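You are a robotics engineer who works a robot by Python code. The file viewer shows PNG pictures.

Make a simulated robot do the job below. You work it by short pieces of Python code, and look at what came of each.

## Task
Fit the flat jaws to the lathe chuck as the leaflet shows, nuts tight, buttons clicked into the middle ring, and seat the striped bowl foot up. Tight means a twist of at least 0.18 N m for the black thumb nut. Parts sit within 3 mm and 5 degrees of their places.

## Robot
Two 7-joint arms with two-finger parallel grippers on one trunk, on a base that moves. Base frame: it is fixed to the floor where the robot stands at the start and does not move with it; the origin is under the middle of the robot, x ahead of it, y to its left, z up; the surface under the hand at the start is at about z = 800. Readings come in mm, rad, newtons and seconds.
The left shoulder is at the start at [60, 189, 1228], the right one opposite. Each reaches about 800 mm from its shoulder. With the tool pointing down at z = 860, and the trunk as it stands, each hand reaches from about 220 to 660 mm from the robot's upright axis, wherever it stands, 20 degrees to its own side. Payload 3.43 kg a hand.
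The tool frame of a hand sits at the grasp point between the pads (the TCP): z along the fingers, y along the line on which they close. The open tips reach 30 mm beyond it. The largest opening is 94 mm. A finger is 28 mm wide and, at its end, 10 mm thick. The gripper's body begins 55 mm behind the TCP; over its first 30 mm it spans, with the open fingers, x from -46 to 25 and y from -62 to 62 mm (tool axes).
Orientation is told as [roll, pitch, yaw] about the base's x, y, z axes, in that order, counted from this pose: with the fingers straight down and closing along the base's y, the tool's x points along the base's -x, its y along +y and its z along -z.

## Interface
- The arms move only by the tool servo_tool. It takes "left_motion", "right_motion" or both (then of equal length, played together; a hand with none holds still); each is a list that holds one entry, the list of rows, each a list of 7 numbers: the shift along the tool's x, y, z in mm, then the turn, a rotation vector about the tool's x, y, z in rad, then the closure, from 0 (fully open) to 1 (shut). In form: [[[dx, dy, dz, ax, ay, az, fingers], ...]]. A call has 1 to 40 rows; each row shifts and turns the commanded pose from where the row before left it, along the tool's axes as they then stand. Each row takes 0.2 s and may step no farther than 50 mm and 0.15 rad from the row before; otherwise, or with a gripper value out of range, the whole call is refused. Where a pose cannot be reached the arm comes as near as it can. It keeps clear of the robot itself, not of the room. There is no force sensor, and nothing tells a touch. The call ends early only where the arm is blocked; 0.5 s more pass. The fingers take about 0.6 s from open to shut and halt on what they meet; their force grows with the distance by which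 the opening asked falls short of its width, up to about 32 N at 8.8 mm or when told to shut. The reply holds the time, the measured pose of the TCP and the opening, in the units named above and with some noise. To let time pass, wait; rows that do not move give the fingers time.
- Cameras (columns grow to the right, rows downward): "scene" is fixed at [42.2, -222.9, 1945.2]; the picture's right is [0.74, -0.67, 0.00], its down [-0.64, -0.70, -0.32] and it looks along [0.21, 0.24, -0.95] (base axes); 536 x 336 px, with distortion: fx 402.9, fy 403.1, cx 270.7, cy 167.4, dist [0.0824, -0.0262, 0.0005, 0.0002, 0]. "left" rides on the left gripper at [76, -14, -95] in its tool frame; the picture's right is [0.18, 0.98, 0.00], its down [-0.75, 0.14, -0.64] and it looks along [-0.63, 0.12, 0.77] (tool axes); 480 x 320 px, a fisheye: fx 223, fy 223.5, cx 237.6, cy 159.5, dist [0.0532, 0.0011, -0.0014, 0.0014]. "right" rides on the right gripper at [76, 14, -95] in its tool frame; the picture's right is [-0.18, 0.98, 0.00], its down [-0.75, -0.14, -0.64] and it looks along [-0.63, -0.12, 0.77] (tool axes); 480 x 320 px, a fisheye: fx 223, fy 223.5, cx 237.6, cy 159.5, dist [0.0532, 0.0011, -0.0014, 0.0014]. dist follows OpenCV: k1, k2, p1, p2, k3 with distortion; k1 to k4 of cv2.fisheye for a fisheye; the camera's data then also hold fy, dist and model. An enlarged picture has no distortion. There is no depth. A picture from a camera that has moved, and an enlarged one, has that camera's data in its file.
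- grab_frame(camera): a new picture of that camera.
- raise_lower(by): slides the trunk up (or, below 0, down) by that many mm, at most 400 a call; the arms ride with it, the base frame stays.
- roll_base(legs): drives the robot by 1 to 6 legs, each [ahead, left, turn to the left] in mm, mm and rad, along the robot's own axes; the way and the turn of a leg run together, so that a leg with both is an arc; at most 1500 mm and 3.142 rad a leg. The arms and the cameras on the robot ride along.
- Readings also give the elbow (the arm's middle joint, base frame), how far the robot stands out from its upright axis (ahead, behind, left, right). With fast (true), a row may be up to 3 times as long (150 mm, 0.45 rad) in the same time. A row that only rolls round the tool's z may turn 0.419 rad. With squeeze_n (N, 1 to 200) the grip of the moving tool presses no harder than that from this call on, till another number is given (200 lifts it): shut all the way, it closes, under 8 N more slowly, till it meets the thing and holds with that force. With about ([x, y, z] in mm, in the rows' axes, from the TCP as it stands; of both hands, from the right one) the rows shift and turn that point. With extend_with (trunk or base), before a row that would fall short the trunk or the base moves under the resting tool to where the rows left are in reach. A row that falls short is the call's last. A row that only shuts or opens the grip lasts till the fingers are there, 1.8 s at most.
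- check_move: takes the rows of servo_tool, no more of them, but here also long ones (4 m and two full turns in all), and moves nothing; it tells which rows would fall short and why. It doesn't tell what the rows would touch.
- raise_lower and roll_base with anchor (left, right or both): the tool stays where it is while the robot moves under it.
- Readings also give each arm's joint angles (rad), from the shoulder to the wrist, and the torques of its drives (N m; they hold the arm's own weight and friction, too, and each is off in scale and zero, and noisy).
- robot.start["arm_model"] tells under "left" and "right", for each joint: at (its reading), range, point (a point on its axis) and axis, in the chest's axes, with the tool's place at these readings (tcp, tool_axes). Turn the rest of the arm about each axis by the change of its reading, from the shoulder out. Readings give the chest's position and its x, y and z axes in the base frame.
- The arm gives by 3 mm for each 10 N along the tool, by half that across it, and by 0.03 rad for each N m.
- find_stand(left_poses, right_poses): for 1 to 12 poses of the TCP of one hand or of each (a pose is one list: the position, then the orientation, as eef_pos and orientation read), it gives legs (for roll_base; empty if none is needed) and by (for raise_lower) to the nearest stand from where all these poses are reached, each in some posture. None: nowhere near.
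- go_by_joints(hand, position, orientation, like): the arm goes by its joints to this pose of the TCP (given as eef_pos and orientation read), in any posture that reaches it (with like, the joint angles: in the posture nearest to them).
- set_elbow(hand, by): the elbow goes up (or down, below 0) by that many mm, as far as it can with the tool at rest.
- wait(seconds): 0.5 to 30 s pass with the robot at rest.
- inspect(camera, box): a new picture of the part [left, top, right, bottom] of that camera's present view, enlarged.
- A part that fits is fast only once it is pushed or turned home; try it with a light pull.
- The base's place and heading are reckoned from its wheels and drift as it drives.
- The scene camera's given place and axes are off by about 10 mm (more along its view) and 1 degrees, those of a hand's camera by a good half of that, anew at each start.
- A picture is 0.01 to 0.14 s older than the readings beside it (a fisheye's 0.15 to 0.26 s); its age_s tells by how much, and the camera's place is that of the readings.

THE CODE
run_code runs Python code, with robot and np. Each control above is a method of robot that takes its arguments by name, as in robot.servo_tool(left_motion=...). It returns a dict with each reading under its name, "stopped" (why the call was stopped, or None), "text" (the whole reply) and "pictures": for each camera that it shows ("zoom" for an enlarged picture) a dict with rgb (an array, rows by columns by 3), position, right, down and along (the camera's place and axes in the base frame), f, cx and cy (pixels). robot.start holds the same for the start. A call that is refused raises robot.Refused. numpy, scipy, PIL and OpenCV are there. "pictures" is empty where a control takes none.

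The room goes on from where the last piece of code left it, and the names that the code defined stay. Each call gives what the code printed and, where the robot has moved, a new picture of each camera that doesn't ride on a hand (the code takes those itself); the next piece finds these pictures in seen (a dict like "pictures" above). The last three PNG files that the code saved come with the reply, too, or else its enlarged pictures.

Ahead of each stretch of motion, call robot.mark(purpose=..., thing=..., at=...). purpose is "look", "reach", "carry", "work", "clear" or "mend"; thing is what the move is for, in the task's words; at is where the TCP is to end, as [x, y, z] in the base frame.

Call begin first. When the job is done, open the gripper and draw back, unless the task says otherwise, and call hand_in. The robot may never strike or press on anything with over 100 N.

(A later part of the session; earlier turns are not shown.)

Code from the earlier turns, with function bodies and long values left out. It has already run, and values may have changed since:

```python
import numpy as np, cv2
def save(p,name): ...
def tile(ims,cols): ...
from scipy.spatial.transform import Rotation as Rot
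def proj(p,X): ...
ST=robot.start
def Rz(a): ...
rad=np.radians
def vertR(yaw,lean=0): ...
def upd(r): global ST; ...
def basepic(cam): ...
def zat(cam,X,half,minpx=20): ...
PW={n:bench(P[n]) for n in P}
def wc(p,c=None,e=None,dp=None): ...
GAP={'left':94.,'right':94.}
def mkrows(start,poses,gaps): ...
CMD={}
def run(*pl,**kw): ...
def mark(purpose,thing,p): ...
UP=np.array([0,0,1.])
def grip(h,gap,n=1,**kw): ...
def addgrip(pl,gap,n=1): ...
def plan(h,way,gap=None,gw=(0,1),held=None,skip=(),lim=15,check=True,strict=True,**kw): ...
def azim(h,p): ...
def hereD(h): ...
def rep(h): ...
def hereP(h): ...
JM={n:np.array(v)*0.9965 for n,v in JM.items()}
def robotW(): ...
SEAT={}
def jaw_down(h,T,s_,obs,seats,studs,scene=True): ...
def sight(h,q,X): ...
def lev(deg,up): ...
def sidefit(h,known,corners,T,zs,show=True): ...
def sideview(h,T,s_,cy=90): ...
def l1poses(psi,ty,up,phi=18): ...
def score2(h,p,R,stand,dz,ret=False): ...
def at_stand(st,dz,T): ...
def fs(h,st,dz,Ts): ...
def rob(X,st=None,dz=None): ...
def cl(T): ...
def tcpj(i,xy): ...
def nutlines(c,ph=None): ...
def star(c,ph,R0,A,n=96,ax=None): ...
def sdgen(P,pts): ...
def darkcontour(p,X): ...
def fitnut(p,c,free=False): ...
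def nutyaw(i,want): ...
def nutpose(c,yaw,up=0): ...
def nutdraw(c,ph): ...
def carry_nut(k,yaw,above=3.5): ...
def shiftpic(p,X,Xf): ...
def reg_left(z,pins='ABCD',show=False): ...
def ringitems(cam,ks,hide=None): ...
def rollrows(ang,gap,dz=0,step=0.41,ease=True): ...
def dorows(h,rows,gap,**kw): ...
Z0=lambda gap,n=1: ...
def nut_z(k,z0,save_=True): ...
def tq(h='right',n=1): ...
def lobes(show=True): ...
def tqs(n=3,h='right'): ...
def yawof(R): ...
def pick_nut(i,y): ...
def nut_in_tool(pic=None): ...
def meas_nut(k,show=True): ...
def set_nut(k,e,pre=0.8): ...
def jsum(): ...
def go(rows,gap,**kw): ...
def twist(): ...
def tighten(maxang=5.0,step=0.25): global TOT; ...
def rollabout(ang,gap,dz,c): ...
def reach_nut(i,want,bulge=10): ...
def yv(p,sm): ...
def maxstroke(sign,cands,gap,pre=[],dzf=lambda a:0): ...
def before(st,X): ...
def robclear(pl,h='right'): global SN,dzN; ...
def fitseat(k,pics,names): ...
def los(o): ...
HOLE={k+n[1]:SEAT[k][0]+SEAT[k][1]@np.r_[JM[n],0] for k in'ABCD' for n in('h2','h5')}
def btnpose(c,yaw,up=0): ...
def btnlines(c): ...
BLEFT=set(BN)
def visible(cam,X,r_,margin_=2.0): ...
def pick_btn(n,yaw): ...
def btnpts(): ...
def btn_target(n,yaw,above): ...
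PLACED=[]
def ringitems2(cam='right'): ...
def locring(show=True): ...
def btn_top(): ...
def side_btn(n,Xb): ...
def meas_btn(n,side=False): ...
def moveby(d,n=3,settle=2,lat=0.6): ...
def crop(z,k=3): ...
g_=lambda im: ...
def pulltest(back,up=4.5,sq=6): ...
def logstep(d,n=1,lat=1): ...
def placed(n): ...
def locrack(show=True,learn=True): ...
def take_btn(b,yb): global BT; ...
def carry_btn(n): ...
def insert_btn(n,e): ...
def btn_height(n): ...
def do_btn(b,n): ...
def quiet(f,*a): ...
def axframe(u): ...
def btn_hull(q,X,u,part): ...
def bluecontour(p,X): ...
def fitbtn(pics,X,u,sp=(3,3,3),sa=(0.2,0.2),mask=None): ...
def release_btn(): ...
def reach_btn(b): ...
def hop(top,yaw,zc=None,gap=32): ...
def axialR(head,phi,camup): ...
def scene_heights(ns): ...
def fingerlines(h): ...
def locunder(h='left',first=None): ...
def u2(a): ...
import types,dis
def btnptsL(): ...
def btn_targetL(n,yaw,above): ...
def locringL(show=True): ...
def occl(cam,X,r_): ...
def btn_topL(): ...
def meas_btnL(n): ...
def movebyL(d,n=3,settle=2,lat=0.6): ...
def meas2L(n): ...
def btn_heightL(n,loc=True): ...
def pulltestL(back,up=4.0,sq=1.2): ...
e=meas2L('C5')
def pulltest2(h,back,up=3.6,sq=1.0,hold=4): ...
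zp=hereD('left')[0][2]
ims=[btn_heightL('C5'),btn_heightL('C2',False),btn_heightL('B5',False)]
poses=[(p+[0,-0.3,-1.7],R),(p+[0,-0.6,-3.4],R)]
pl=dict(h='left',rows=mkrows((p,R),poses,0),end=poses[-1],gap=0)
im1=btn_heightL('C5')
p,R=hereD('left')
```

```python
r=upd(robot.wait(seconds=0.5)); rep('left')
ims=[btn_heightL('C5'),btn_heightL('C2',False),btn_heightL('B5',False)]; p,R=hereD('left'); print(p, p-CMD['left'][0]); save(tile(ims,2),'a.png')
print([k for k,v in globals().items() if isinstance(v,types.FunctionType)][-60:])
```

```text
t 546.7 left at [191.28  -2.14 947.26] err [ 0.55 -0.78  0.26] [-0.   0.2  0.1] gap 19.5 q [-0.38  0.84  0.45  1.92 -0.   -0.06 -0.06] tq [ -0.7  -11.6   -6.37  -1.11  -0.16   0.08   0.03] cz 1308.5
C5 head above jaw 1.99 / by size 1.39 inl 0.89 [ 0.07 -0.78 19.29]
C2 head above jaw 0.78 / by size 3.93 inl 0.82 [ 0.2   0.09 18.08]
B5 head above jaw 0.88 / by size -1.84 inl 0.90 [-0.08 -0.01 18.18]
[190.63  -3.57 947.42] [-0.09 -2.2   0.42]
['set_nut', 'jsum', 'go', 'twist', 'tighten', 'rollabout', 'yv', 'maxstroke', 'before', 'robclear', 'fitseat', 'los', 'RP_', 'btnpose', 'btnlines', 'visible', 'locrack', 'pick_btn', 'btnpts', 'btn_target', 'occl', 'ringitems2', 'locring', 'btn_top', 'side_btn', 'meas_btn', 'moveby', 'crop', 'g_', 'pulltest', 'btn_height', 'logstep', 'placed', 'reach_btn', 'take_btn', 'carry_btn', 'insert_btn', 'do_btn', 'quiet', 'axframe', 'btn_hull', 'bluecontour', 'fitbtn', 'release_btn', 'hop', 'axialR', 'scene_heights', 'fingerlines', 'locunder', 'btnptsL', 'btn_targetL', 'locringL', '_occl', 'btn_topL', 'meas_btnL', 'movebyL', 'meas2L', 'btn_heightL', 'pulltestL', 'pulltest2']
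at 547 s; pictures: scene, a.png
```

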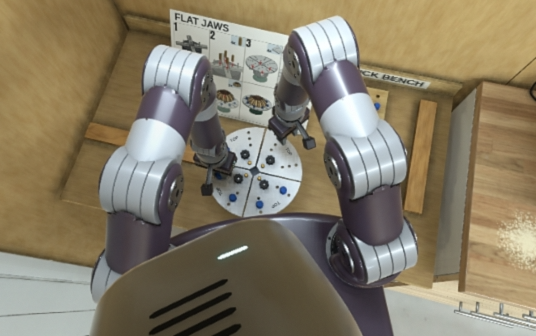

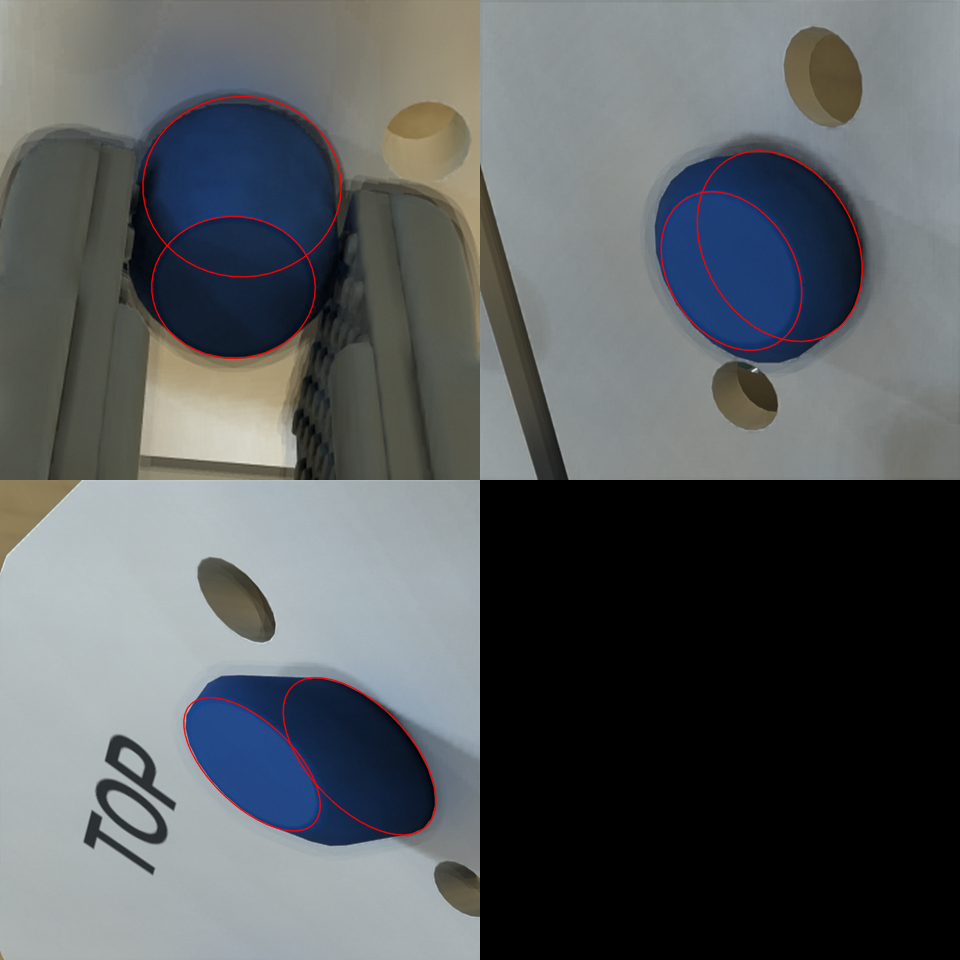

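```python
BTL=np.array([7.0,-0.5,18.6])
p,R=CMD['left']; mark('mend','blue button',p+9.6*UP); ds=-0.6-p[1]
poses=[(p,R),(p+[0,ds*0.6,0.5],R),(p+[0,ds,3.6],R),(p+[0,ds,6.8],R),(p+[0,ds,9.8],R)]
pl=dict(h='left',rows=mkrows((p,R),poses,0),end=poses[-1],gap=0); addgrip(pl,0,3); run(pl,squeeze_n=200)
e=meas2L('C5'); print(e)
```

```text
t 548.4 left at [191.86  -1.46 955.87] err [ 1.14 -0.86 -0.93] [-0.06  0.34  0.12] gap 18.5 q [-0.38  0.81  0.44  1.94 -0.01 -0.04 -0.05] tq [ -0.55 -11.71  -6.71  -1.19  -0.09   0.09  -0.01] cz 1308.5
left loc n=6 [ 0.    0.02 -0.04] [-0.1  -0.04  0.08] maxres 4.0 r [4.44 4.27 4.28 4.28 4.34 4.31] true-cmd [ 0.95 -1.89 -0.39]
own: stem offset [1.13 0.15] head above jaw 10.65 top in tool [ 6.54 -0.42 18.6 ] r 7.43 tilt [-0.37 -0.17]
button at [184.76  -2.56 920.6 ] axis heading -89.3 pitch -89.5 inl 1.00
hull [ 1.06  0.   10.69] [-0.41 -0.31]
[ 1.09  0.08 10.67]
at 548 s; pictures: scene, a.png
```

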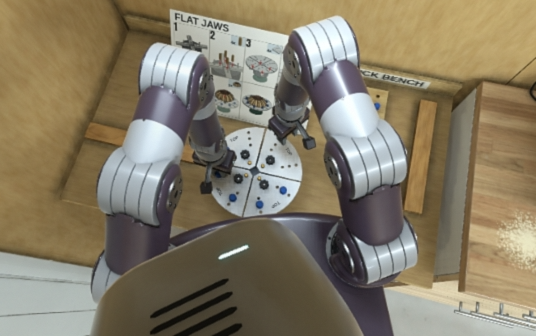

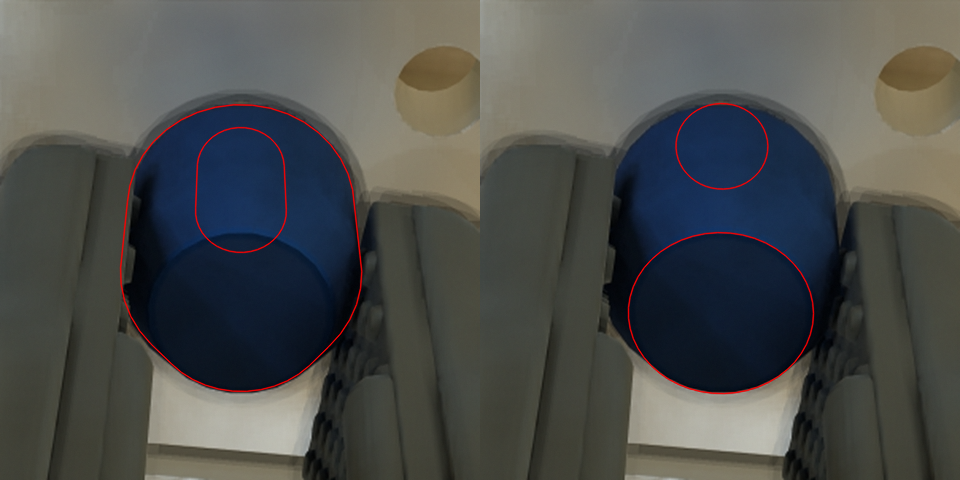

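```python
BTL=np.array([6.55,-0.43,18.6])
movebyL([-0.35,0,-0.8],n=1,settle=3); e=meas2L('C5'); print(e)
```

```text
t 549.3 left at [191.87  -1.46 955.77] err [ 1.5  -0.86 -0.23] [-0.06  0.34  0.11] gap 18.5 q [-0.38  0.81  0.44  1.94 -0.01 -0.04 -0.05] tq [ -0.53 -11.88  -6.64  -1.02  -0.08   0.11   0.01] cz 1308.5
torque change [ 0.02 -0.17  0.07  0.17  0.01  0.02  0.02]
left loc n=6 [-0.05  0.04 -0.01] [-0.08 -0.04  0.08] maxres 7.0 r [4.24 4.26 4.27 4.27 4.34 4.3 ] true-cmd [ 1.32 -1.93  0.38]
own: stem offset [1.2  0.15] head above jaw 10.61 top in tool [ 6.52 -0.39 18.6 ] r 7.44 tilt [-0.35 -0.15]
button at [184.82  -2.56 920.54] axis heading -99.0 pitch -89.5 inl 1.00
hull [ 1.11  0.   10.63] [-0.3  -0.32]
[ 1.15  0.08 10.62]
at 549 s; pictures: scene, a.png
```

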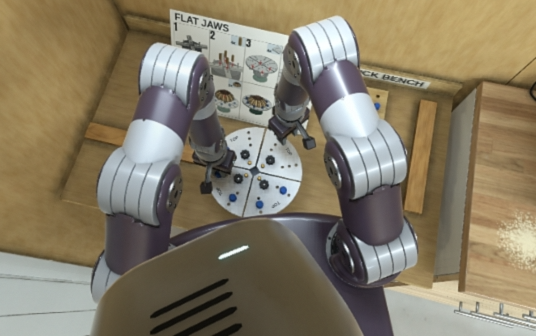

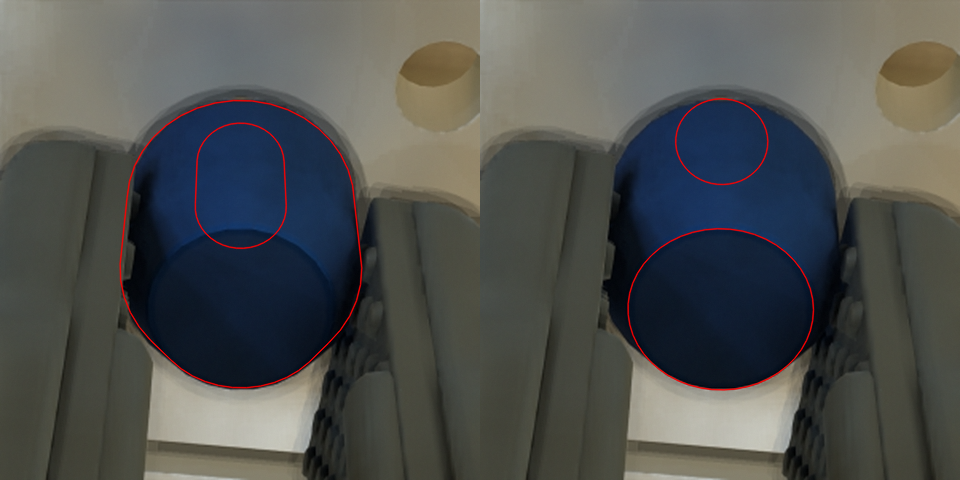

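```python
movebyL([-0.25,0,-0.7],n=1,settle=3); e=meas2L('C5'); print(e)
```

```text
t 550.2 left at [189.74  -1.28 955.63] err [-0.38 -0.68  0.33] [-0.06  0.4   0.1 ] gap 18.5 q [-0.38  0.82  0.44  1.94 -0.01 -0.05 -0.05] tq [ -0.71 -12.08  -6.68  -1.05  -0.1    0.11   0.  ] cz 1308.5
torque change [-0.18 -0.2  -0.04 -0.03 -0.02  0.   -0.01]
left loc n=6 [-0.01 -0.02 -0.01] [ 0.02 -0.1   0.1 ] maxres 0.8 r [4.39 4.25 4.27 4.27 4.34 4.28] true-cmd [ 0.53 -2.29 -0.7 ]
own: stem offset [ 0.2  -0.15] head above jaw 8.82 top in tool [ 6.51 -0.38 18.6 ] r 7.44 tilt [-0.31 -0.11]
button at [183.78  -2.89 918.76] axis heading -104.7 pitch -89.5 inl 1.00
hull [ 0.06 -0.33  8.85] [-0.2 -0.4]
[ 0.13 -0.24  8.84]
at 550 s; pictures: scene, a.png
```

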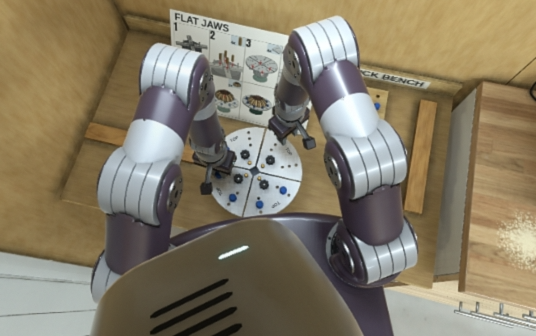

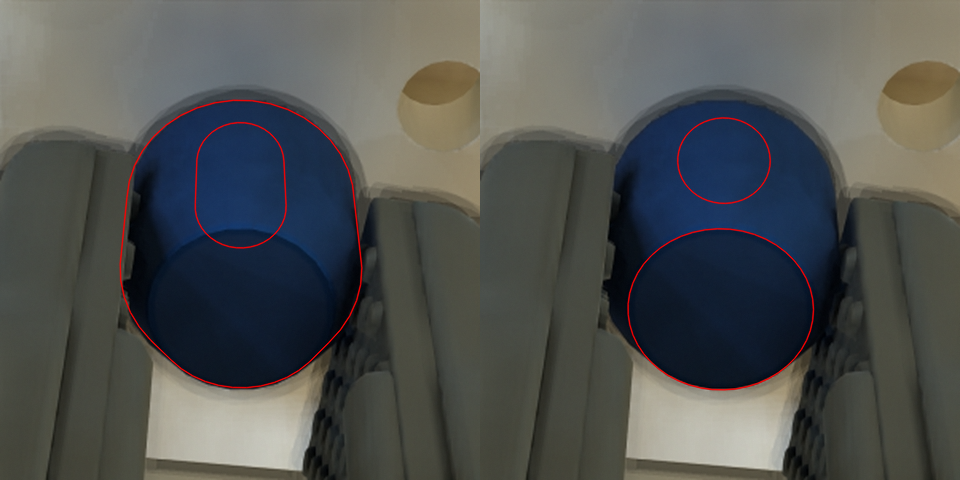

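```python
mark('work','blue button',CMD['left'][0]-e[2]*UP)
dt=movebyL([0,0,941.2-CMD['left'][0][2]],n=6,settle=2); e=meas2L('C5'); print(e, hereD('left')[0],hereD('left')[0]-CMD['left'][0])
ims=[btn_heightL('C5',False)]
assert e[2]<1.0
p,R=CMD['left']; poses=[(p+z_*UP,R) for z_ in(1.8,3.6)]
run(dict(h='left',rows=mkrows((p,R),poses,0),end=poses[1],gap=0))
grip('left',0,4,squeeze_n=1.0)
ims+=[btn_heightL('C5'),btn_heightL('C2',False),btn_heightL('B5',False)]; print(hereD('left')[0],hereD('left')[0]-CMD['left'][0]); save(tile(ims,2),'a.png')
```

```text
t 551.9 left at [190.44  -1.4  945.35] err [ 0.32 -0.8   4.15] [-0.15  0.21  0.06] gap 18.5 q [-0.37  0.85  0.45  1.91 -0.03 -0.06 -0.04] tq [ 0.73 -9.19 -4.8  -0.81 -0.07 -0.14 -0.04] cz 1308.1
torque change [ 1.44  2.89  1.88  0.24  0.03 -0.25 -0.04]
left loc n=3 [-0.   -0.01  0.  ] [-0.02  0.06  0.12] maxres 0.0 r [4.27 4.27 4.34] true-cmd [ 0.51 -2.15  4.95]
own: stem offset [ 0.18 -0.04] head above jaw 0.37 top in tool [ 6.53 -0.38 18.6 ] r 7.45 tilt [-0.27 -0.13]
button at [183.69  -2.87 910.33] axis heading -109.7 pitch -89.0 inl 1.00
hull [-0.07 -0.38  0.42] [-0.   -0.81]
[ 0.06 -0.21  0.4 ] [190.63  -2.75 946.15] [ 0.51 -2.15  4.95]
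C5 head above jaw 0.79 / by size 0.05 inl 0.86 [ 0.   -0.06 18.09]
t 552.5 left at [190.41  -1.4  945.36] err [ 0.29 -0.8   0.56] [-0.19  0.12  0.06] gap 18.5 q [-0.38  0.84  0.45  1.92 -0.03 -0.07 -0.04] tq [  0.24 -10.81  -5.03  -0.22  -0.1    0.29   0.01] cz 1307.8
t 553.4 left at [190.28  -1.01 945.57] err [ 0.16 -0.41  0.77] [-0.32  0.01  0.12] gap 19.6 q [-0.37  0.84  0.45  1.92 -0.06 -0.07 -0.01] tq [  0.34 -10.59  -5.27  -0.04  -0.13   0.48  -0.02] cz 1307.9
C5 head above jaw 0.78 / by size 0.29 inl 0.88 [ 0.   -0.   18.08]
C2 head above jaw 0.49 / by size 3.76 inl 0.83 [ 0.23  0.1  17.79]
B5 head above jaw 0.87 / by size -2.12 inl 0.92 [-0.11 -0.02 18.17]
[190.35  -2.61 945.74] [ 0.23 -2.01  0.94]
at 553 s; pictures: scene, a.png
```

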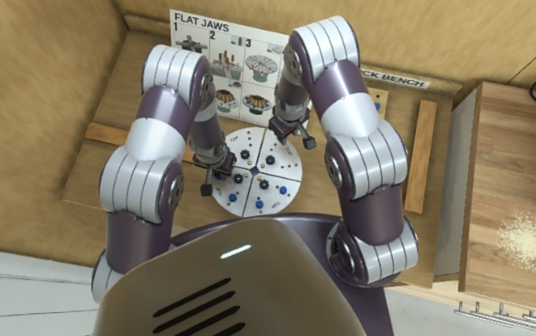

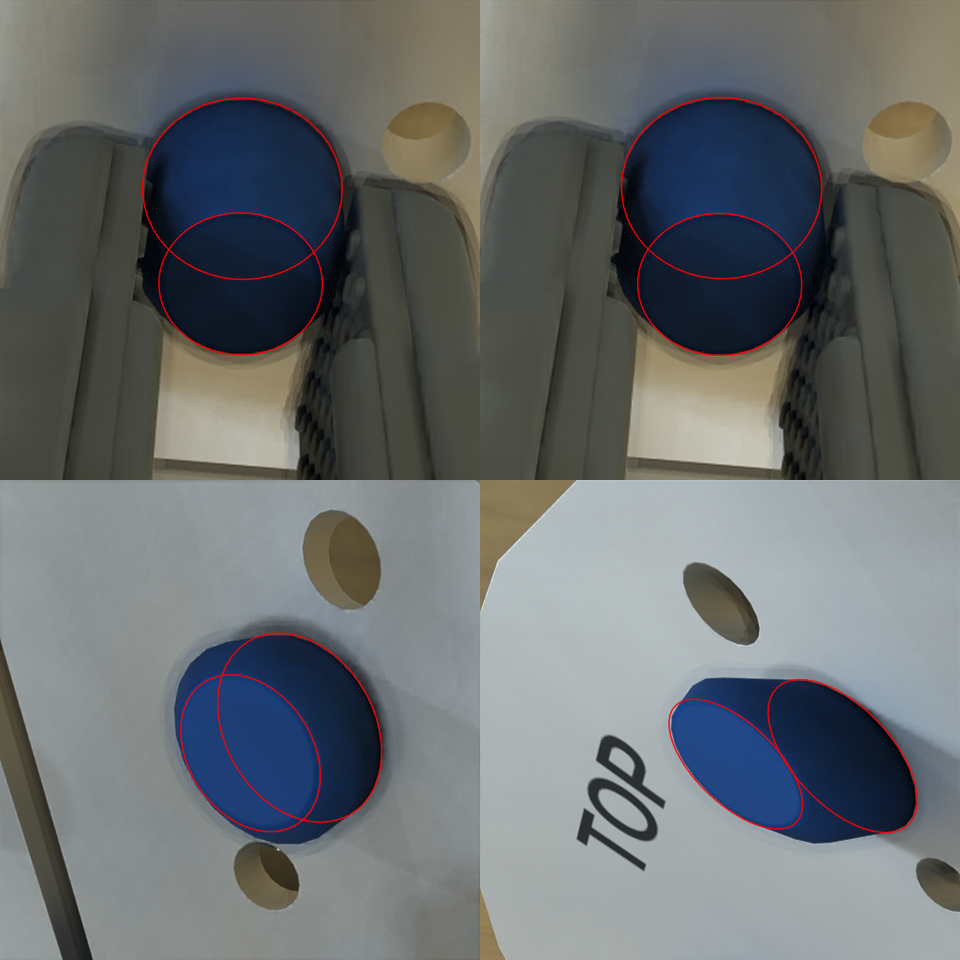

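```python
dt=movebyL([0.5,-0.5,0.7],n=1,settle=3)
ims=[btn_heightL('C5')]; print(hereD('left')[0],hereD('left')[0]-CMD['left'][0]); save(tile(ims,1),'a.png')
```

```text
t 554.3 left at [190.43  -1.24 944.98] err [-0.19 -0.14 -0.52] [-0.1   0.24 -0.04] gap 19.6 q [-0.38  0.84  0.45  1.92 -0.02 -0.07 -0.04] tq [ -1.53 -11.4   -6.58  -1.34  -0.05  -0.1   -0.01] cz 1307.5
torque change [-1.87 -0.81 -1.31 -1.3   0.08 -0.58  0.01]
C5 head above jaw 1.32 / by size 0.65 inl 0.85 [-0.01  0.13 18.62]
[190.5   -2.64 946.1 ] [-0.12 -1.54  0.6 ]
at 554 s; pictures: scene, a.png
```

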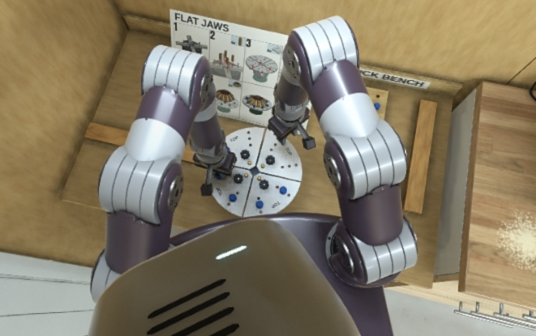

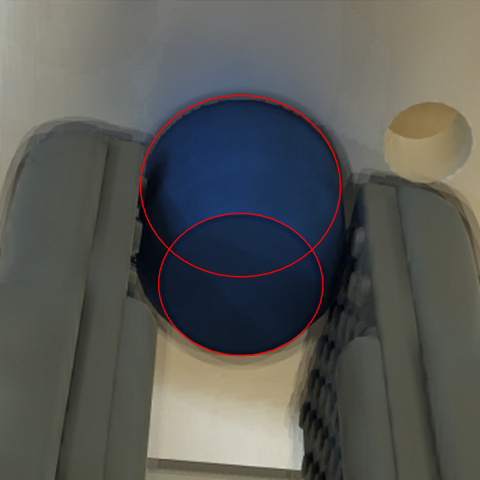

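```python
p,R=CMD['left']; poses=[(p+[-0.05,0.22,z_],R) for z_ in(0.3,1.2,2.2,3.2)]
pl=dict(h='left',rows=mkrows((p,R),poses,0),end=poses[-1],gap=0); addgrip(pl,0,3); run(pl,squeeze_n=1.0)
ims=[btn_heightL('C5'),btn_heightL('C2',False),btn_heightL('B5',False)]; print(hereD('left')[0],hereD('left')[0]-CMD['left'][0]); save(tile(ims,2),'a.png')
```

```text
t 555.8 left at [190.42  -0.99 947.85] err [-0.15 -0.11 -0.85] [-0.24  0.27  0.08] gap 19.4 q [-0.38  0.84  0.45  1.92 -0.05 -0.07 -0.01] tq [ -0.48 -12.8   -7.05  -1.12  -0.08   0.08   0.02] cz 1307.1
C5 head above jaw -0.11 / by size -0.49 inl 0.83 [ 0.04 -0.51 17.19]
C2 head above jaw 1.13 / by size 2.97 inl 0.85 [ 0.09  0.04 18.43]
B5 head above jaw 0.75 / by size -1.96 inl 0.92 [ 0.06  0.01 18.05]
[190.54  -3.11 946.54] [-0.03 -2.23 -2.16]
at 556 s; pictures: scene, a.png
```

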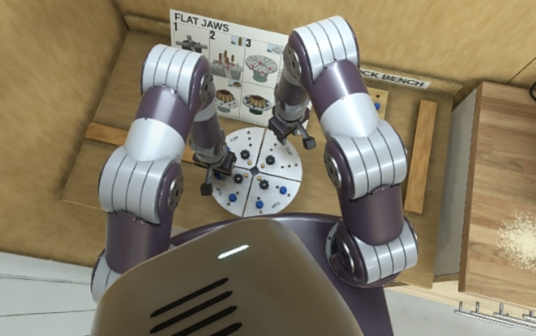

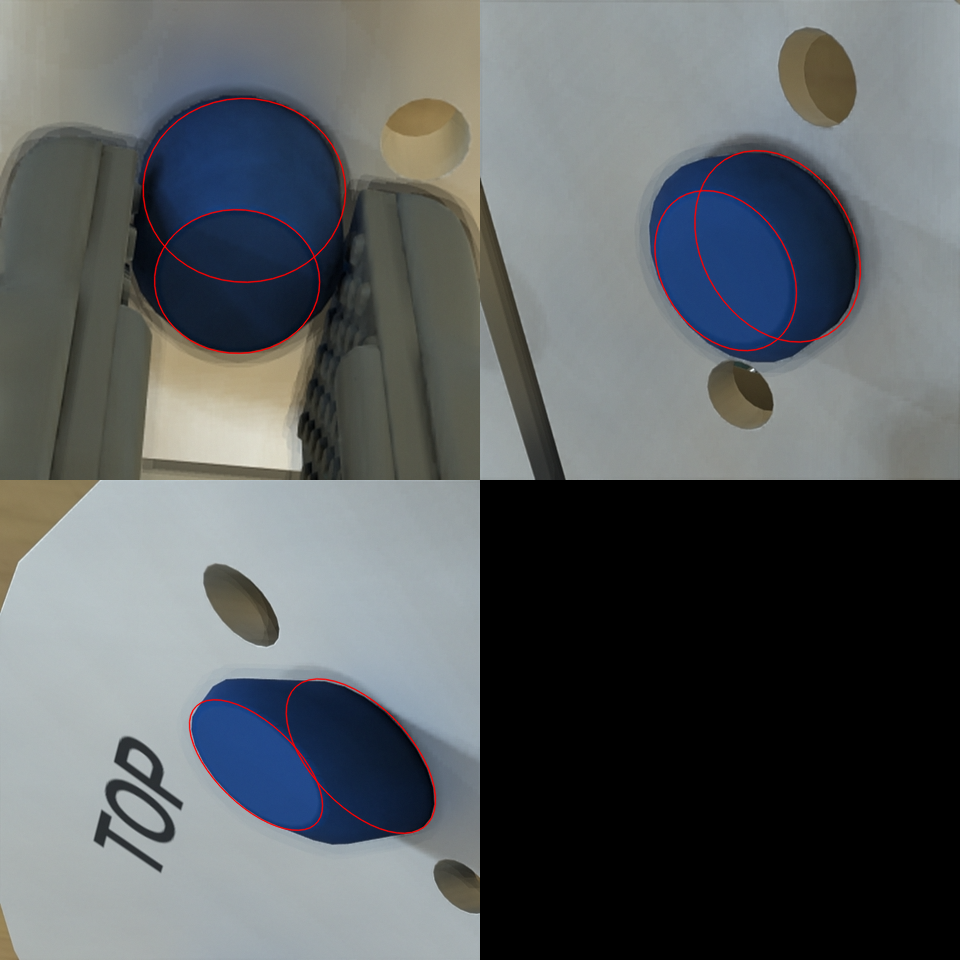

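```python
Tp=(np.array([200,120,1000.]),vertR(azim('left',np.array([200,120,1000.]))))
mark('clear','blue button',Tp[0]); grip('left',32,1,squeeze_n=200); assert ST['left_finger_gap']>30
placed('C5'); print(PLACED)
p0,R0_=CMD['left']
way=[(p0+16*UP,R0_,8,110),(p0+[0,8,40],R0_,20,170),(*Tp,0)]
pl=plan('left',way,gap=32,lim=12,w=0.7,v=220); assert min(robclear(pl,'left'))>8
assert all(94*(1-r[6])>31.5 for r in pl['rows'])
addgrip(pl,32,2); run(pl)
ims=scene_heights(['C2','B5','B2','D2','C5']); save(tile(ims,3),'a.png')
```

```text
t 556.4 left at [190.53  -0.98 948.28] err [-0.04 -0.1  -0.42] [-0.25  0.31  0.07] gap 32.6 q [-0.38  0.84  0.44  1.92 -0.06 -0.06 -0.01] tq [ -0.31 -11.88  -6.53  -1.09  -0.08   0.15   0.02] cz 1307.1
['C2', 'B2', 'B5', 'D2', 'C5']
left 7 rows; clearance {('finger', 'btnC5'): (3.7, 0)}
t 558.3 left at [199.92 121.96 998.58] err [-0.08  1.96 -1.42] [0.13 0.38 0.04] gap 32.6 q [ 0.    0.7   0.39  1.93 -0.03  0.13  0.03] tq [ -0.61 -11.7   -7.12  -2.19  -0.13   0.13   0.02] cz 1304.4
{'C2': 0.34, 'B5': 0.08, 'B2': 0.31, 'D2': 0.57, 'C5': 0.45}
at 558 s; pictures: scene, a.png
```

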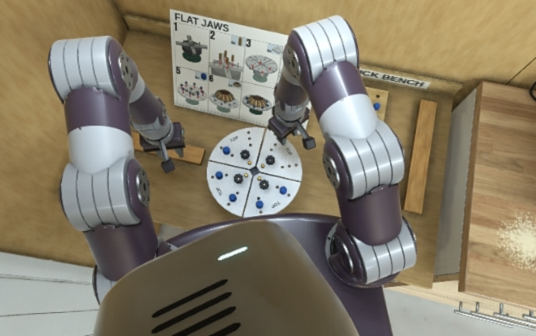

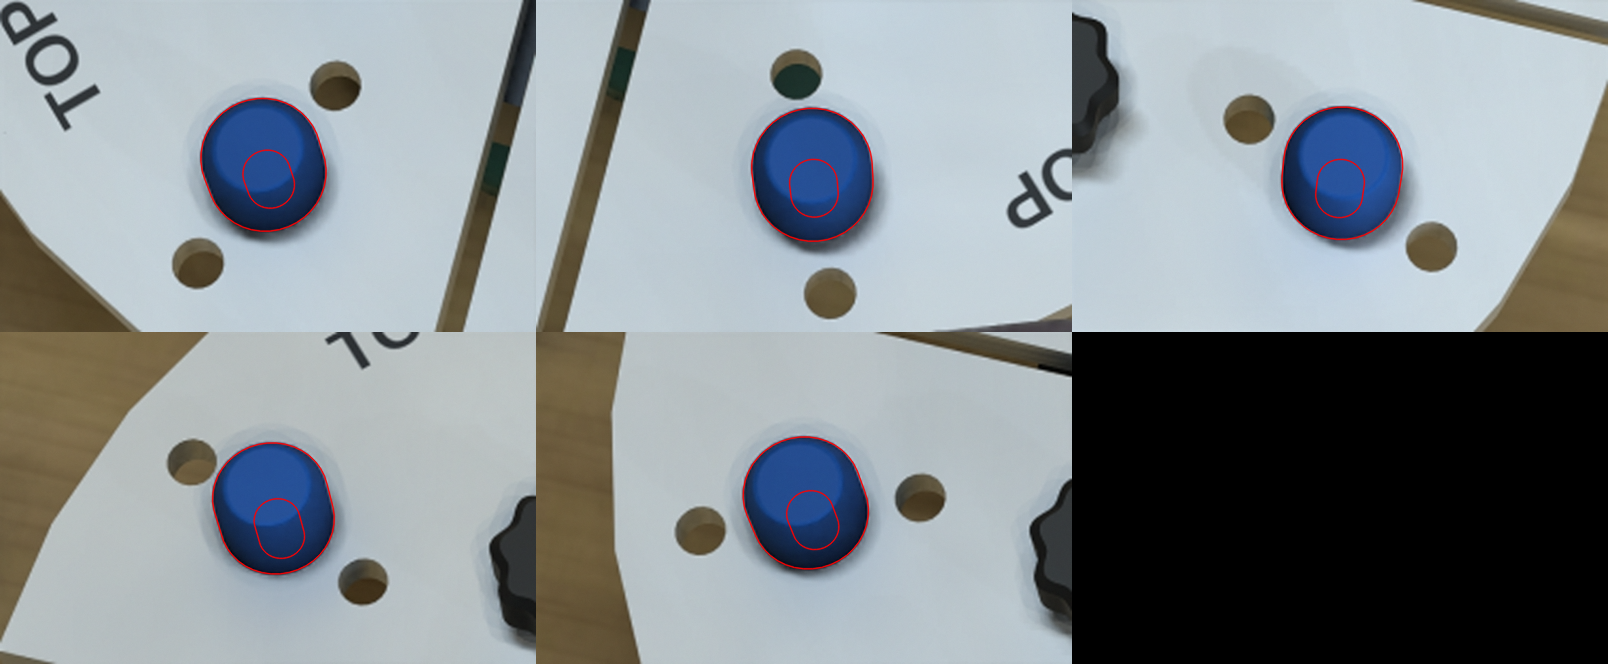

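```python
print(BLEFT,{k:PW[k] for k in BLEFT},{k:HOLE[k] for k in('D5','A5','A2')},CMD['right'][0],yawof(CMD['right'][1]),GAP, hereP('right')[0])
bq='b12'; p0,R0_=CMD['right']; y0=yawof(R0_); yb=2 if bq[2]=='0' else np.degrees(azim('right',PW[bq])); Th=btnpose(PW[bq],yb,17)
way=[(np.array([385,-262,968.]),vertR(rad(y0*0.35+yb*0.65)),90),(Th[0]+[-8,0,38],Th[1],32),(*Th,0,100)]
pl=plan('right',way,gap=30,lim=14,w=0.7,v=240); print(robclear(pl),yb,Th[0]); print([round(94*(1-r[6]),1) for r in pl['rows']])
```

```text
{'b12', 'b03', 'b13'} {'b12': array([ 532.31, -359.82,  837.42]), 'b03': array([ 492.32, -399.75,  837.43]), 'b13': array([ 532.26, -399.89,  837.43])} {'D5': array([307.99, -55.09, 909.91]), 'A5': array([ 254.69, -180.5 ,  909.91]), 'A2': array([ 306.99, -129.27,  909.91])} [ 318. -160.  985.] 53.99999999999999 {'left': 32, 'right': 30} [ 317.73 -156.64  986.21]
right 12 rows; clearance {('finger', 'b12'): (6.2, 11), ('finger', 'b13'): (8.2, 11)}
[146, 148, 152, 159, 172, 191, 217, 249, 278, 295, 307, 312] -1.1977320165692538 [ 532.32 -359.47  871.42]
[30.0, 30.0, 30.0, 30.0, 30.0, 30.0, 30.0, 30.0, 30.0, 30.0, 30.0, 30.0]
at 558 s; pictures: scene
```

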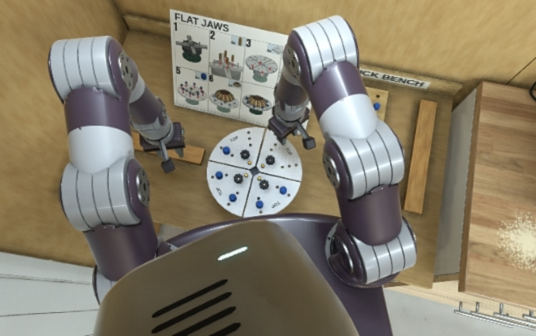

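```python
mark('reach','blue button',btnpose(PW[bq],yb)[0]); addgrip(pl,30,3); run(pl)
locrack(); take_btn(bq,yb); carry_btn('D5'); e=meas_btn('D5')
```

```text
t 562.1 right at [ 531.43 -356.83  871.01] err [-0.88  2.63 -0.41] [0.26 0.08 0.14] gap 29.7 q [ 0.38  1.5   0.11  0.89  0.01  0.64 -0.  ] tq [  0.68 -16.88  -9.27  -4.39   0.03   0.07   0.01] cz 1303.4
right loc n=7 [-0.9  -0.47  0.11] [ 0.08 -0.03 -0.11] maxres 6.9 r [4.59 4.59 7.49 4.59 4.58 7.5  4.58] true-cmd [-1.49  1.59 -0.12]
t 563.7 right at [ 533.3  -357.5   853.76] err [ 0.91  1.95 -0.67] [0.25 0.24 0.12] gap 18.5 q [ 0.38  1.58  0.08  0.81  0.01  0.67 -0.01] tq [  0.09 -17.58  -9.34  -4.47   0.08  -0.05   0.02] cz 1303.4
right loc n=6 [ 0.18 -0.88  1.16] [ 0.06 -0.01 -0.07] maxres 0.7 r [4.58 4.58 4.59 4.59 7.5  4.58] true-cmd [0.13 0.25 0.79]
top in tool [-0.26 -0.06 17.79] [ 0.19  0.02 17.19] inl 0.79
right 15 rows; clearance {('finger', 'b13'): (11.4, 0), ('held', 'jawD'): (4.2, 14)}
t 567.9 right at [308.13 -52.67 958.78] err [0.22 2.45 0.52] [ 0.2  -0.19  0.2 ] gap 18.5 q [-0.45  0.91  0.39  1.51 -0.01  0.32  0.01] tq [  1.1  -14.64  -8.15  -2.46   0.03  -0.11  -0.06] cz 1303.0
right loc n=6 [-0.01  0.03 -0.02] [-0.07 -0.04  0.04] maxres 0.4 r [4.32 4.33 4.33 4.34 4.33 4.32] true-cmd [ 0.33  1.26 -0.42]
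own: stem offset [0.4  1.29] head above jaw 13.08 top in tool [ 0.01 -0.03 17.55] r 7.48 tilt [0.18 0.12]
at 568 s; pictures: scene, a.png
```

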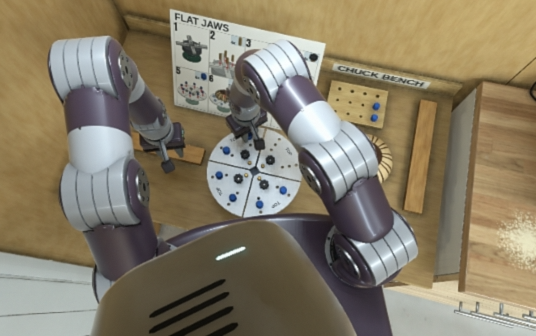

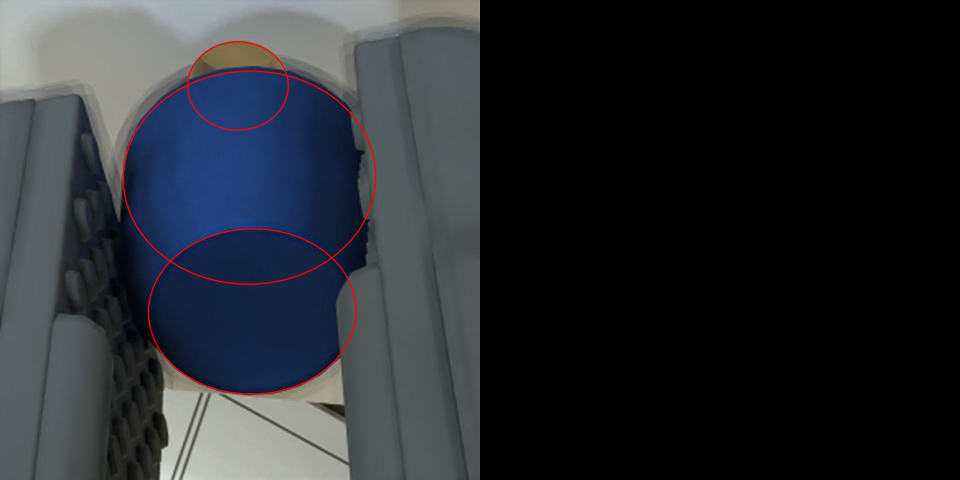

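```python
AM=robot.start['arm_model']
def jacW(h):
    m=AM[h]; q=np.array(ST[h+'_joint angles']); T=np.eye(4); P=[];A=[]
    for i in range(7):
        a=np.array(m['axis'][i]); c=np.array(m['point'][i]); P.append(T[:3,:3]@c+T[:3,3]); A.append(T[:3,:3]@a)
        Ri=Rot.from_rotvec(a*(q[i]-m['at'][i])).as_matrix(); Ti=np.eye(4); Ti[:3,:3]=Ri; Ti[:3,3]=c-Ri@c; T=T@Ti
    X=T[:3,:3]@(np.array(m['tcp'])+[0,0,-25])+T[:3,3]; M=Rz(robotW()[1])
    return M@np.array([np.cross(a,X-c) for a,c in zip(A,P)]).T/1000
def force(h,t0):
    "force that the hand puts on the thing (W axes), from the first four drives"
    J=jacW(h)[:,:4]; dt=(np.array(ST[h+'_joint torques'])-t0)[:4]; return np.linalg.lstsq(J.T,dt,rcond=None)[0]
def press_btn(n,e):
    global TFREE
    ts=[np.array(ST['right_joint torques'])]
    for i in range(3):
        if np.hypot(*e[:2])<0.65 and e[2]<14: break
        moveby([-0.7*e[0],-0.7*e[1],min(0,11.6-e[2])],n=2); e=meas_btn(n); ts.append(np.array(ST['right_joint torques']))
    assert np.hypot(*e[:2])<0.9
    TFREE=np.mean(ts,0)
    mark('work','blue button',CMD['right'][0]-e[2]*UP)
    lag0=(hereP('right')[0]-CMD['right'][0])[2]
    dt=moveby([-0.8*e[0],-0.8*e[1],5.0-e[2]],n=3,lat=0.33,settle=0)
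    lag=(hereP('right')[0]-CMD['right'][0])[2]-lag0; assert lag<3 and dt[1]<2.2,('stem not in',lag,dt)
    moveby([0,0,-5.0-3.6],n=3,settle=2); e=meas_btn(n); print('pressing force',force('right',TFREE))
    assert e[2]<0.8,'not down'
    p,R=CMD['right']; poses=[(p+z_*UP,R) for z_ in(1.6,3.2)]
    run(dict(h='right',rows=mkrows((p,R),poses,0),end=poses[1],gap=0)); grip('right',0,2,squeeze_n=1.0)
    F=force('right',TFREE); print('force at rest',F); return F
def pull_btn(n,F,up=3.4):
    p,R=CMD['right']; d=np.clip(-F[:2]/10,-0.6,0.6); zp=hereP('right')[0][2]
    poses=[(p+np.r_[d,z_],R) for z_ in(0.4,up*0.4,up*0.7,up)]
    pl=dict(h='right',rows=mkrows((p,R),poses,0),end=poses[-1],gap=0); addgrip(pl,0,2); run(pl,squeeze_n=1.0)
    h=btn_height(n); print('hand rose %.1f'%(hereP('right')[0][2]-zp),'pull force',force('right',TFREE)); return h
F=press_btn('D5',e); h=pull_btn('D5',F); print('RESULT',h)
```

```text
t 568.8 right at [308.52 -54.11 957.09] err [0.89 1.92 0.31] [ 0.17 -0.23  0.03] gap 18.5 q [-0.45  0.91  0.39  1.51 -0.01  0.32  0.01] tq [  0.71 -14.49  -8.22  -3.11   0.07   0.04  -0.01] cz 1303.0
torque change [-0.39  0.15 -0.07 -0.65  0.04  0.15  0.05]
right loc n=6 [ 0.01  0.02 -0.03] [-0.06  0.02  0.21] maxres 0.4 r [4.31 4.33 4.33 4.34 4.33 4.32] true-cmd [ 0.75  0.34 -0.16]
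own: stem offset [ 0.53 -0.53] head above jaw 11.87 top in tool [ 0.02 -0.02 17.55] r 7.48 tilt [0.17 0.13]
t 569.7 right at [308.45 -54.12 957.19] err [1.19 1.54 0.67] [ 0.16 -0.23  0.04] gap 18.5 q [-0.45  0.91  0.39  1.51 -0.01  0.32  0.01] tq [  0.67 -14.01  -8.23  -3.22   0.04   0.04   0.  ] cz 1303.0
torque change [-0.04  0.48 -0.01 -0.11 -0.03  0.    0.01]
right loc n=6 [ 0.01  0.03 -0.03] [-0.07  0.02  0.21] maxres 0.5 r [4.31 4.33 4.32 4.34 4.33 4.32] true-cmd [1.12 0.01 0.08]
own: stem offset [ 0.53 -0.51] head above jaw 11.84 top in tool [ 0.02 -0.03 17.55] r 7.48 tilt [0.17 0.12]
t 570.6 right at [307.05 -53.04 956.18] err [ 0.16  2.26 -0.1 ] [ 0.13 -0.15  0.15] gap 18.5 q [-0.45  0.92  0.39  1.51 -0.01  0.32  0.01] tq [  1.05 -14.92  -8.01  -2.69   0.02  -0.03  -0.03] cz 1303.0
torque change [ 0.38 -0.91  0.22  0.53 -0.02 -0.07 -0.03]
right loc n=6 [-0.    0.01 -0.01] [-0.03 -0.03  0.09] maxres 0.2 r [4.32 4.32 4.33 4.34 4.33 4.32] true-cmd [ 1.29  0.42 -0.58]
own: stem offset [0.31 0.24] head above jaw 10.94 top in tool [ 0.02 -0.02 17.55] r 7.48 tilt [0.15 0.09]
t 571.5 right at [306.95 -53.43 950.63] err [0.31 2.07 0.29] [ 0.19 -0.37  0.04] gap 18.5 q [-0.45  0.93  0.4   1.51 -0.01  0.3   0.01] tq [  0.32 -13.72  -6.76  -1.56   0.05   0.46   0.  ] cz 1303.0
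torque change [-0.73  1.2   1.25  1.13  0.03  0.49  0.03]
t 572.6 right at [307.64 -52.85 945.15] err [0.99 2.65 3.41] [ 0.17 -0.24  0.05] gap 18.5 q [-0.45  0.95  0.4   1.49  0.    0.3   0.  ] tq [  0.66 -10.84  -5.54  -1.33   0.1    0.23  -0.07] cz 1303.3
torque change [ 0.34  2.88  1.22  0.23  0.05 -0.23 -0.07]
right loc n=6 [ 0.02  0.01 -0.02] [-0.01  0.05  0.19] maxres 0.5 r [4.31 4.32 4.32 4.34 4.33 4.33] true-cmd [1.67 0.68 3.01]
own: stem offset [0.55 0.41] head above jaw -0.02 top in tool [-0.05 -0.05 17.55] r 7.45 tilt [0.2  0.18]
pressing force [-1.2  -0.47 -7.73]
t 573.2 right at [307.64 -52.84 945.17] err [1.   2.66 0.23] [ 0.13 -0.21  0.05] gap 18.5 q [-0.45  0.95  0.4   1.49 -0.    0.3   0.01] tq [  1.02 -14.26  -7.79  -2.07  -0.03   0.27  -0.02] cz 1303.1
t 574.0 right at [307.68 -52.8  945.17] err [1.03 2.7  0.23] [ 0.12 -0.13  0.04] gap 19.6 q [-0.45  0.95  0.4   1.49  0.    0.3   0.  ] tq [  0.7  -14.01  -7.54  -2.54  -0.05   0.27   0.04] cz 1303.2
force at rest [-0.75 -0.14 -0.78]
t 575.3 right at [307.4  -54.16 948.29] err [ 0.68  1.32 -0.05] [0.08 0.07 0.07] gap 19.7 q [-0.45  0.93  0.4   1.5   0.01  0.3   0.  ] tq [  0.97 -15.04  -8.89  -3.11   0.01   0.16  -0.04] cz 1303.3
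D5 head above jaw 0.72 / by size 0.04 inl 0.86
hand rose 3.1 pull force [0.49 0.2  1.11]
RESULT 0.38034777301498934
at 575 s; pictures: scene, a.png
```

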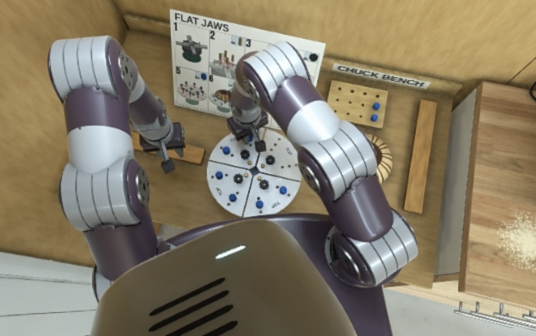

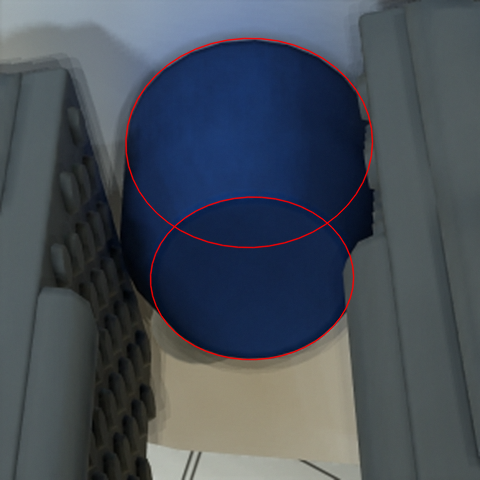

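```python
placed('D5')
yb=reach_btn('b03'); locrack(); take_btn('b03',yb); carry_btn('A2'); e=meas_btn('A2')
```

```text
t 575.9 right at [306.55 -54.29 949.49] err [-0.17  1.19  1.15] [ 0.07 -0.03  0.12] gap 29.6 q [-0.45  0.93  0.4   1.5   0.01  0.31  0.  ] tq [  0.62 -13.64  -8.73  -3.19   0.04   0.08  -0.02] cz 1303.3
right 14 rows; clearance {('finger', 'btnD5'): (4.3, 0), ('finger', 'b03'): (6.0, 13)}
t 580.2 right at [ 492.89 -396.3   871.29] err [ 0.5   3.11 -0.14] [0.1  0.06 0.15] gap 29.6 q [ 0.46  1.33  0.27  1.05  0.01  0.49 -0.  ] tq [  0.65 -16.12  -9.13  -3.83   0.02   0.06  -0.05] cz 1302.8
right loc n=7 [-0.51 -1.52  1.41] [ 0.12  0.07 -0.14] maxres 1.7 r [4.59 4.59 4.59 4.59 7.5  7.49 4.58] true-cmd [-1.02  0.77  1.34]
t 581.8 right at [ 494.21 -399.15  852.76] err [ 1.77  0.2  -1.68] [0.11 0.19 0.23] gap 18.4 q [ 0.47  1.41  0.25  0.98  0.01  0.5  -0.01] tq [  0.58 -16.46  -8.69  -3.63   0.07  -0.02  -0.02] cz 1302.8
right loc n=6 [ 0.75 -1.12  0.5 ] [-0.01 -0.05 -0.14] maxres 3.8 r [4.58 4.59 4.6  4.59 4.59 4.59] true-cmd [ 0.93 -1.24 -0.42]
top in tool [ 0.29 -0.11 16.58] [ 0.89 -0.   15.79] inl 0.86
right 13 rows; clearance {('held', 'jawA'): (4.2, 12)}
t 585.7 right at [ 308.55 -128.83  957.97] err [1.18 0.07 1.  ] [ 0.05 -0.09  0.14] gap 18.4 q [-0.3   0.78  0.54  1.64 -0.    0.18 -0.  ] tq [  0.8  -13.03  -7.51  -2.07  -0.05  -0.01   0.04] cz 1303.4
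right loc n=2 [0.   0.01 0.01] [ 0.01 -0.03  0.04] maxres 0.0 r [4.31 4.3 ] true-cmd [0.99 0.26 1.09]
own: stem offset [1.03 0.25] head above jaw 14.59 top in tool [ 0.6  -0.06 16.27] r 7.48 tilt [0.13 0.04]
at 586 s; pictures: scene, a.png
```

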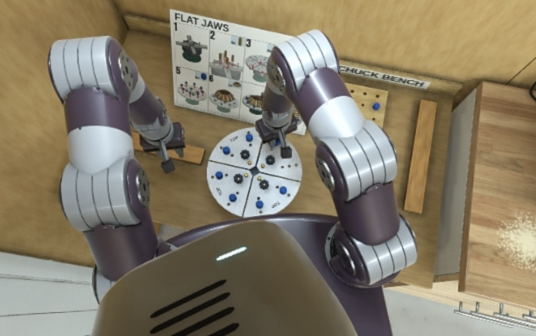

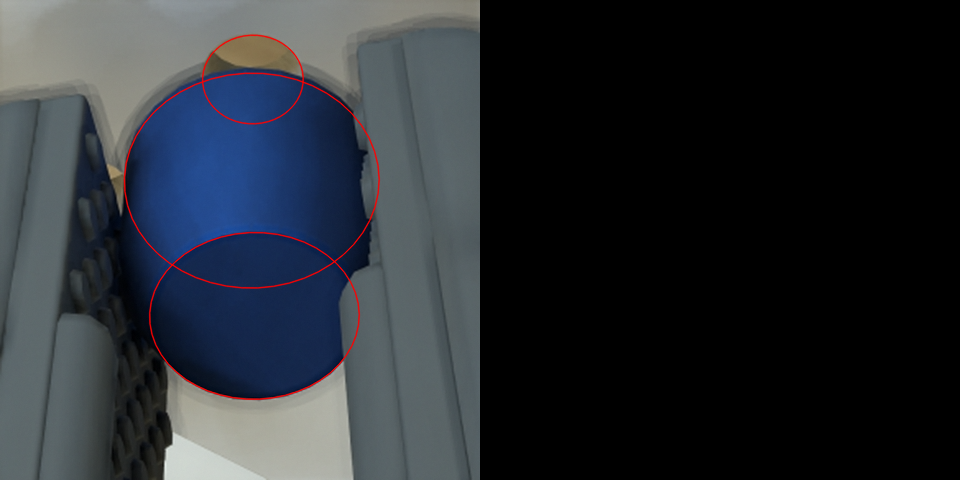

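```python
b_=basepic('right'); im=b_['rgb'].copy(); q=wc(b_)
for k in'ABCD':
    for n in['h1','h2','h3','h4','h5','h6']:
        X=SEAT[k][0]+SEAT[k][1]@np.r_[JM[n],0]; d=X-q['position']; d/=np.linalg.norm(d)
        if d@q['along']>0.4: print(k,n,proj(q,X)[0],round(d@q['along'],2),round(-d[2],2),visible('right',X,4.25,1.5),occl('right',X,4.25))
zl=zat('left',HOLE['A2']+8*UP,30)
save(tile([cv2.resize(im,(720,480)),zl['rgb']],2),'a.png'); print(scene_heights(['D5']) and '')
```

```text
A h1 [217.69 135.41] 0.99 0.83 False True
A h2 [238.06 120.49] 0.98 0.87 True True
A h3 [260.27 104.52] 0.97 0.9 True False
A h4 [164.97  12.63] 0.76 0.96 False False
A h5 [198.4   12.78] 0.79 0.99 False False
A h6 [232.85  14.69] 0.81 1.0 False False
B h2 [ 263.36 -103.46] 0.45 0.91 False True
B h3 [287.01 -76.19] 0.52 0.93 False False
C h3 [444.13 -14.59] 0.43 0.69 False False
C h4 [466.47  78.52] 0.52 0.57 False True
C h5 [454.22  72.86] 0.55 0.61 True True
C h6 [440.2   66.76] 0.58 0.66 True False
D h1 [402.03 152.03] 0.75 0.59 True True
D h2 [398.24 138.44] 0.76 0.63 True True
D h3 [393.54 123.06] 0.77 0.68 True True
D h4 [312.21 175.97] 0.94 0.67 True True
D h5 [319.03 159.09] 0.94 0.72 True True
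D h6 [326.39 139.95] 0.92 0.76 True False
{'D5': 0.56}
at 586 s; pictures: a.png
```

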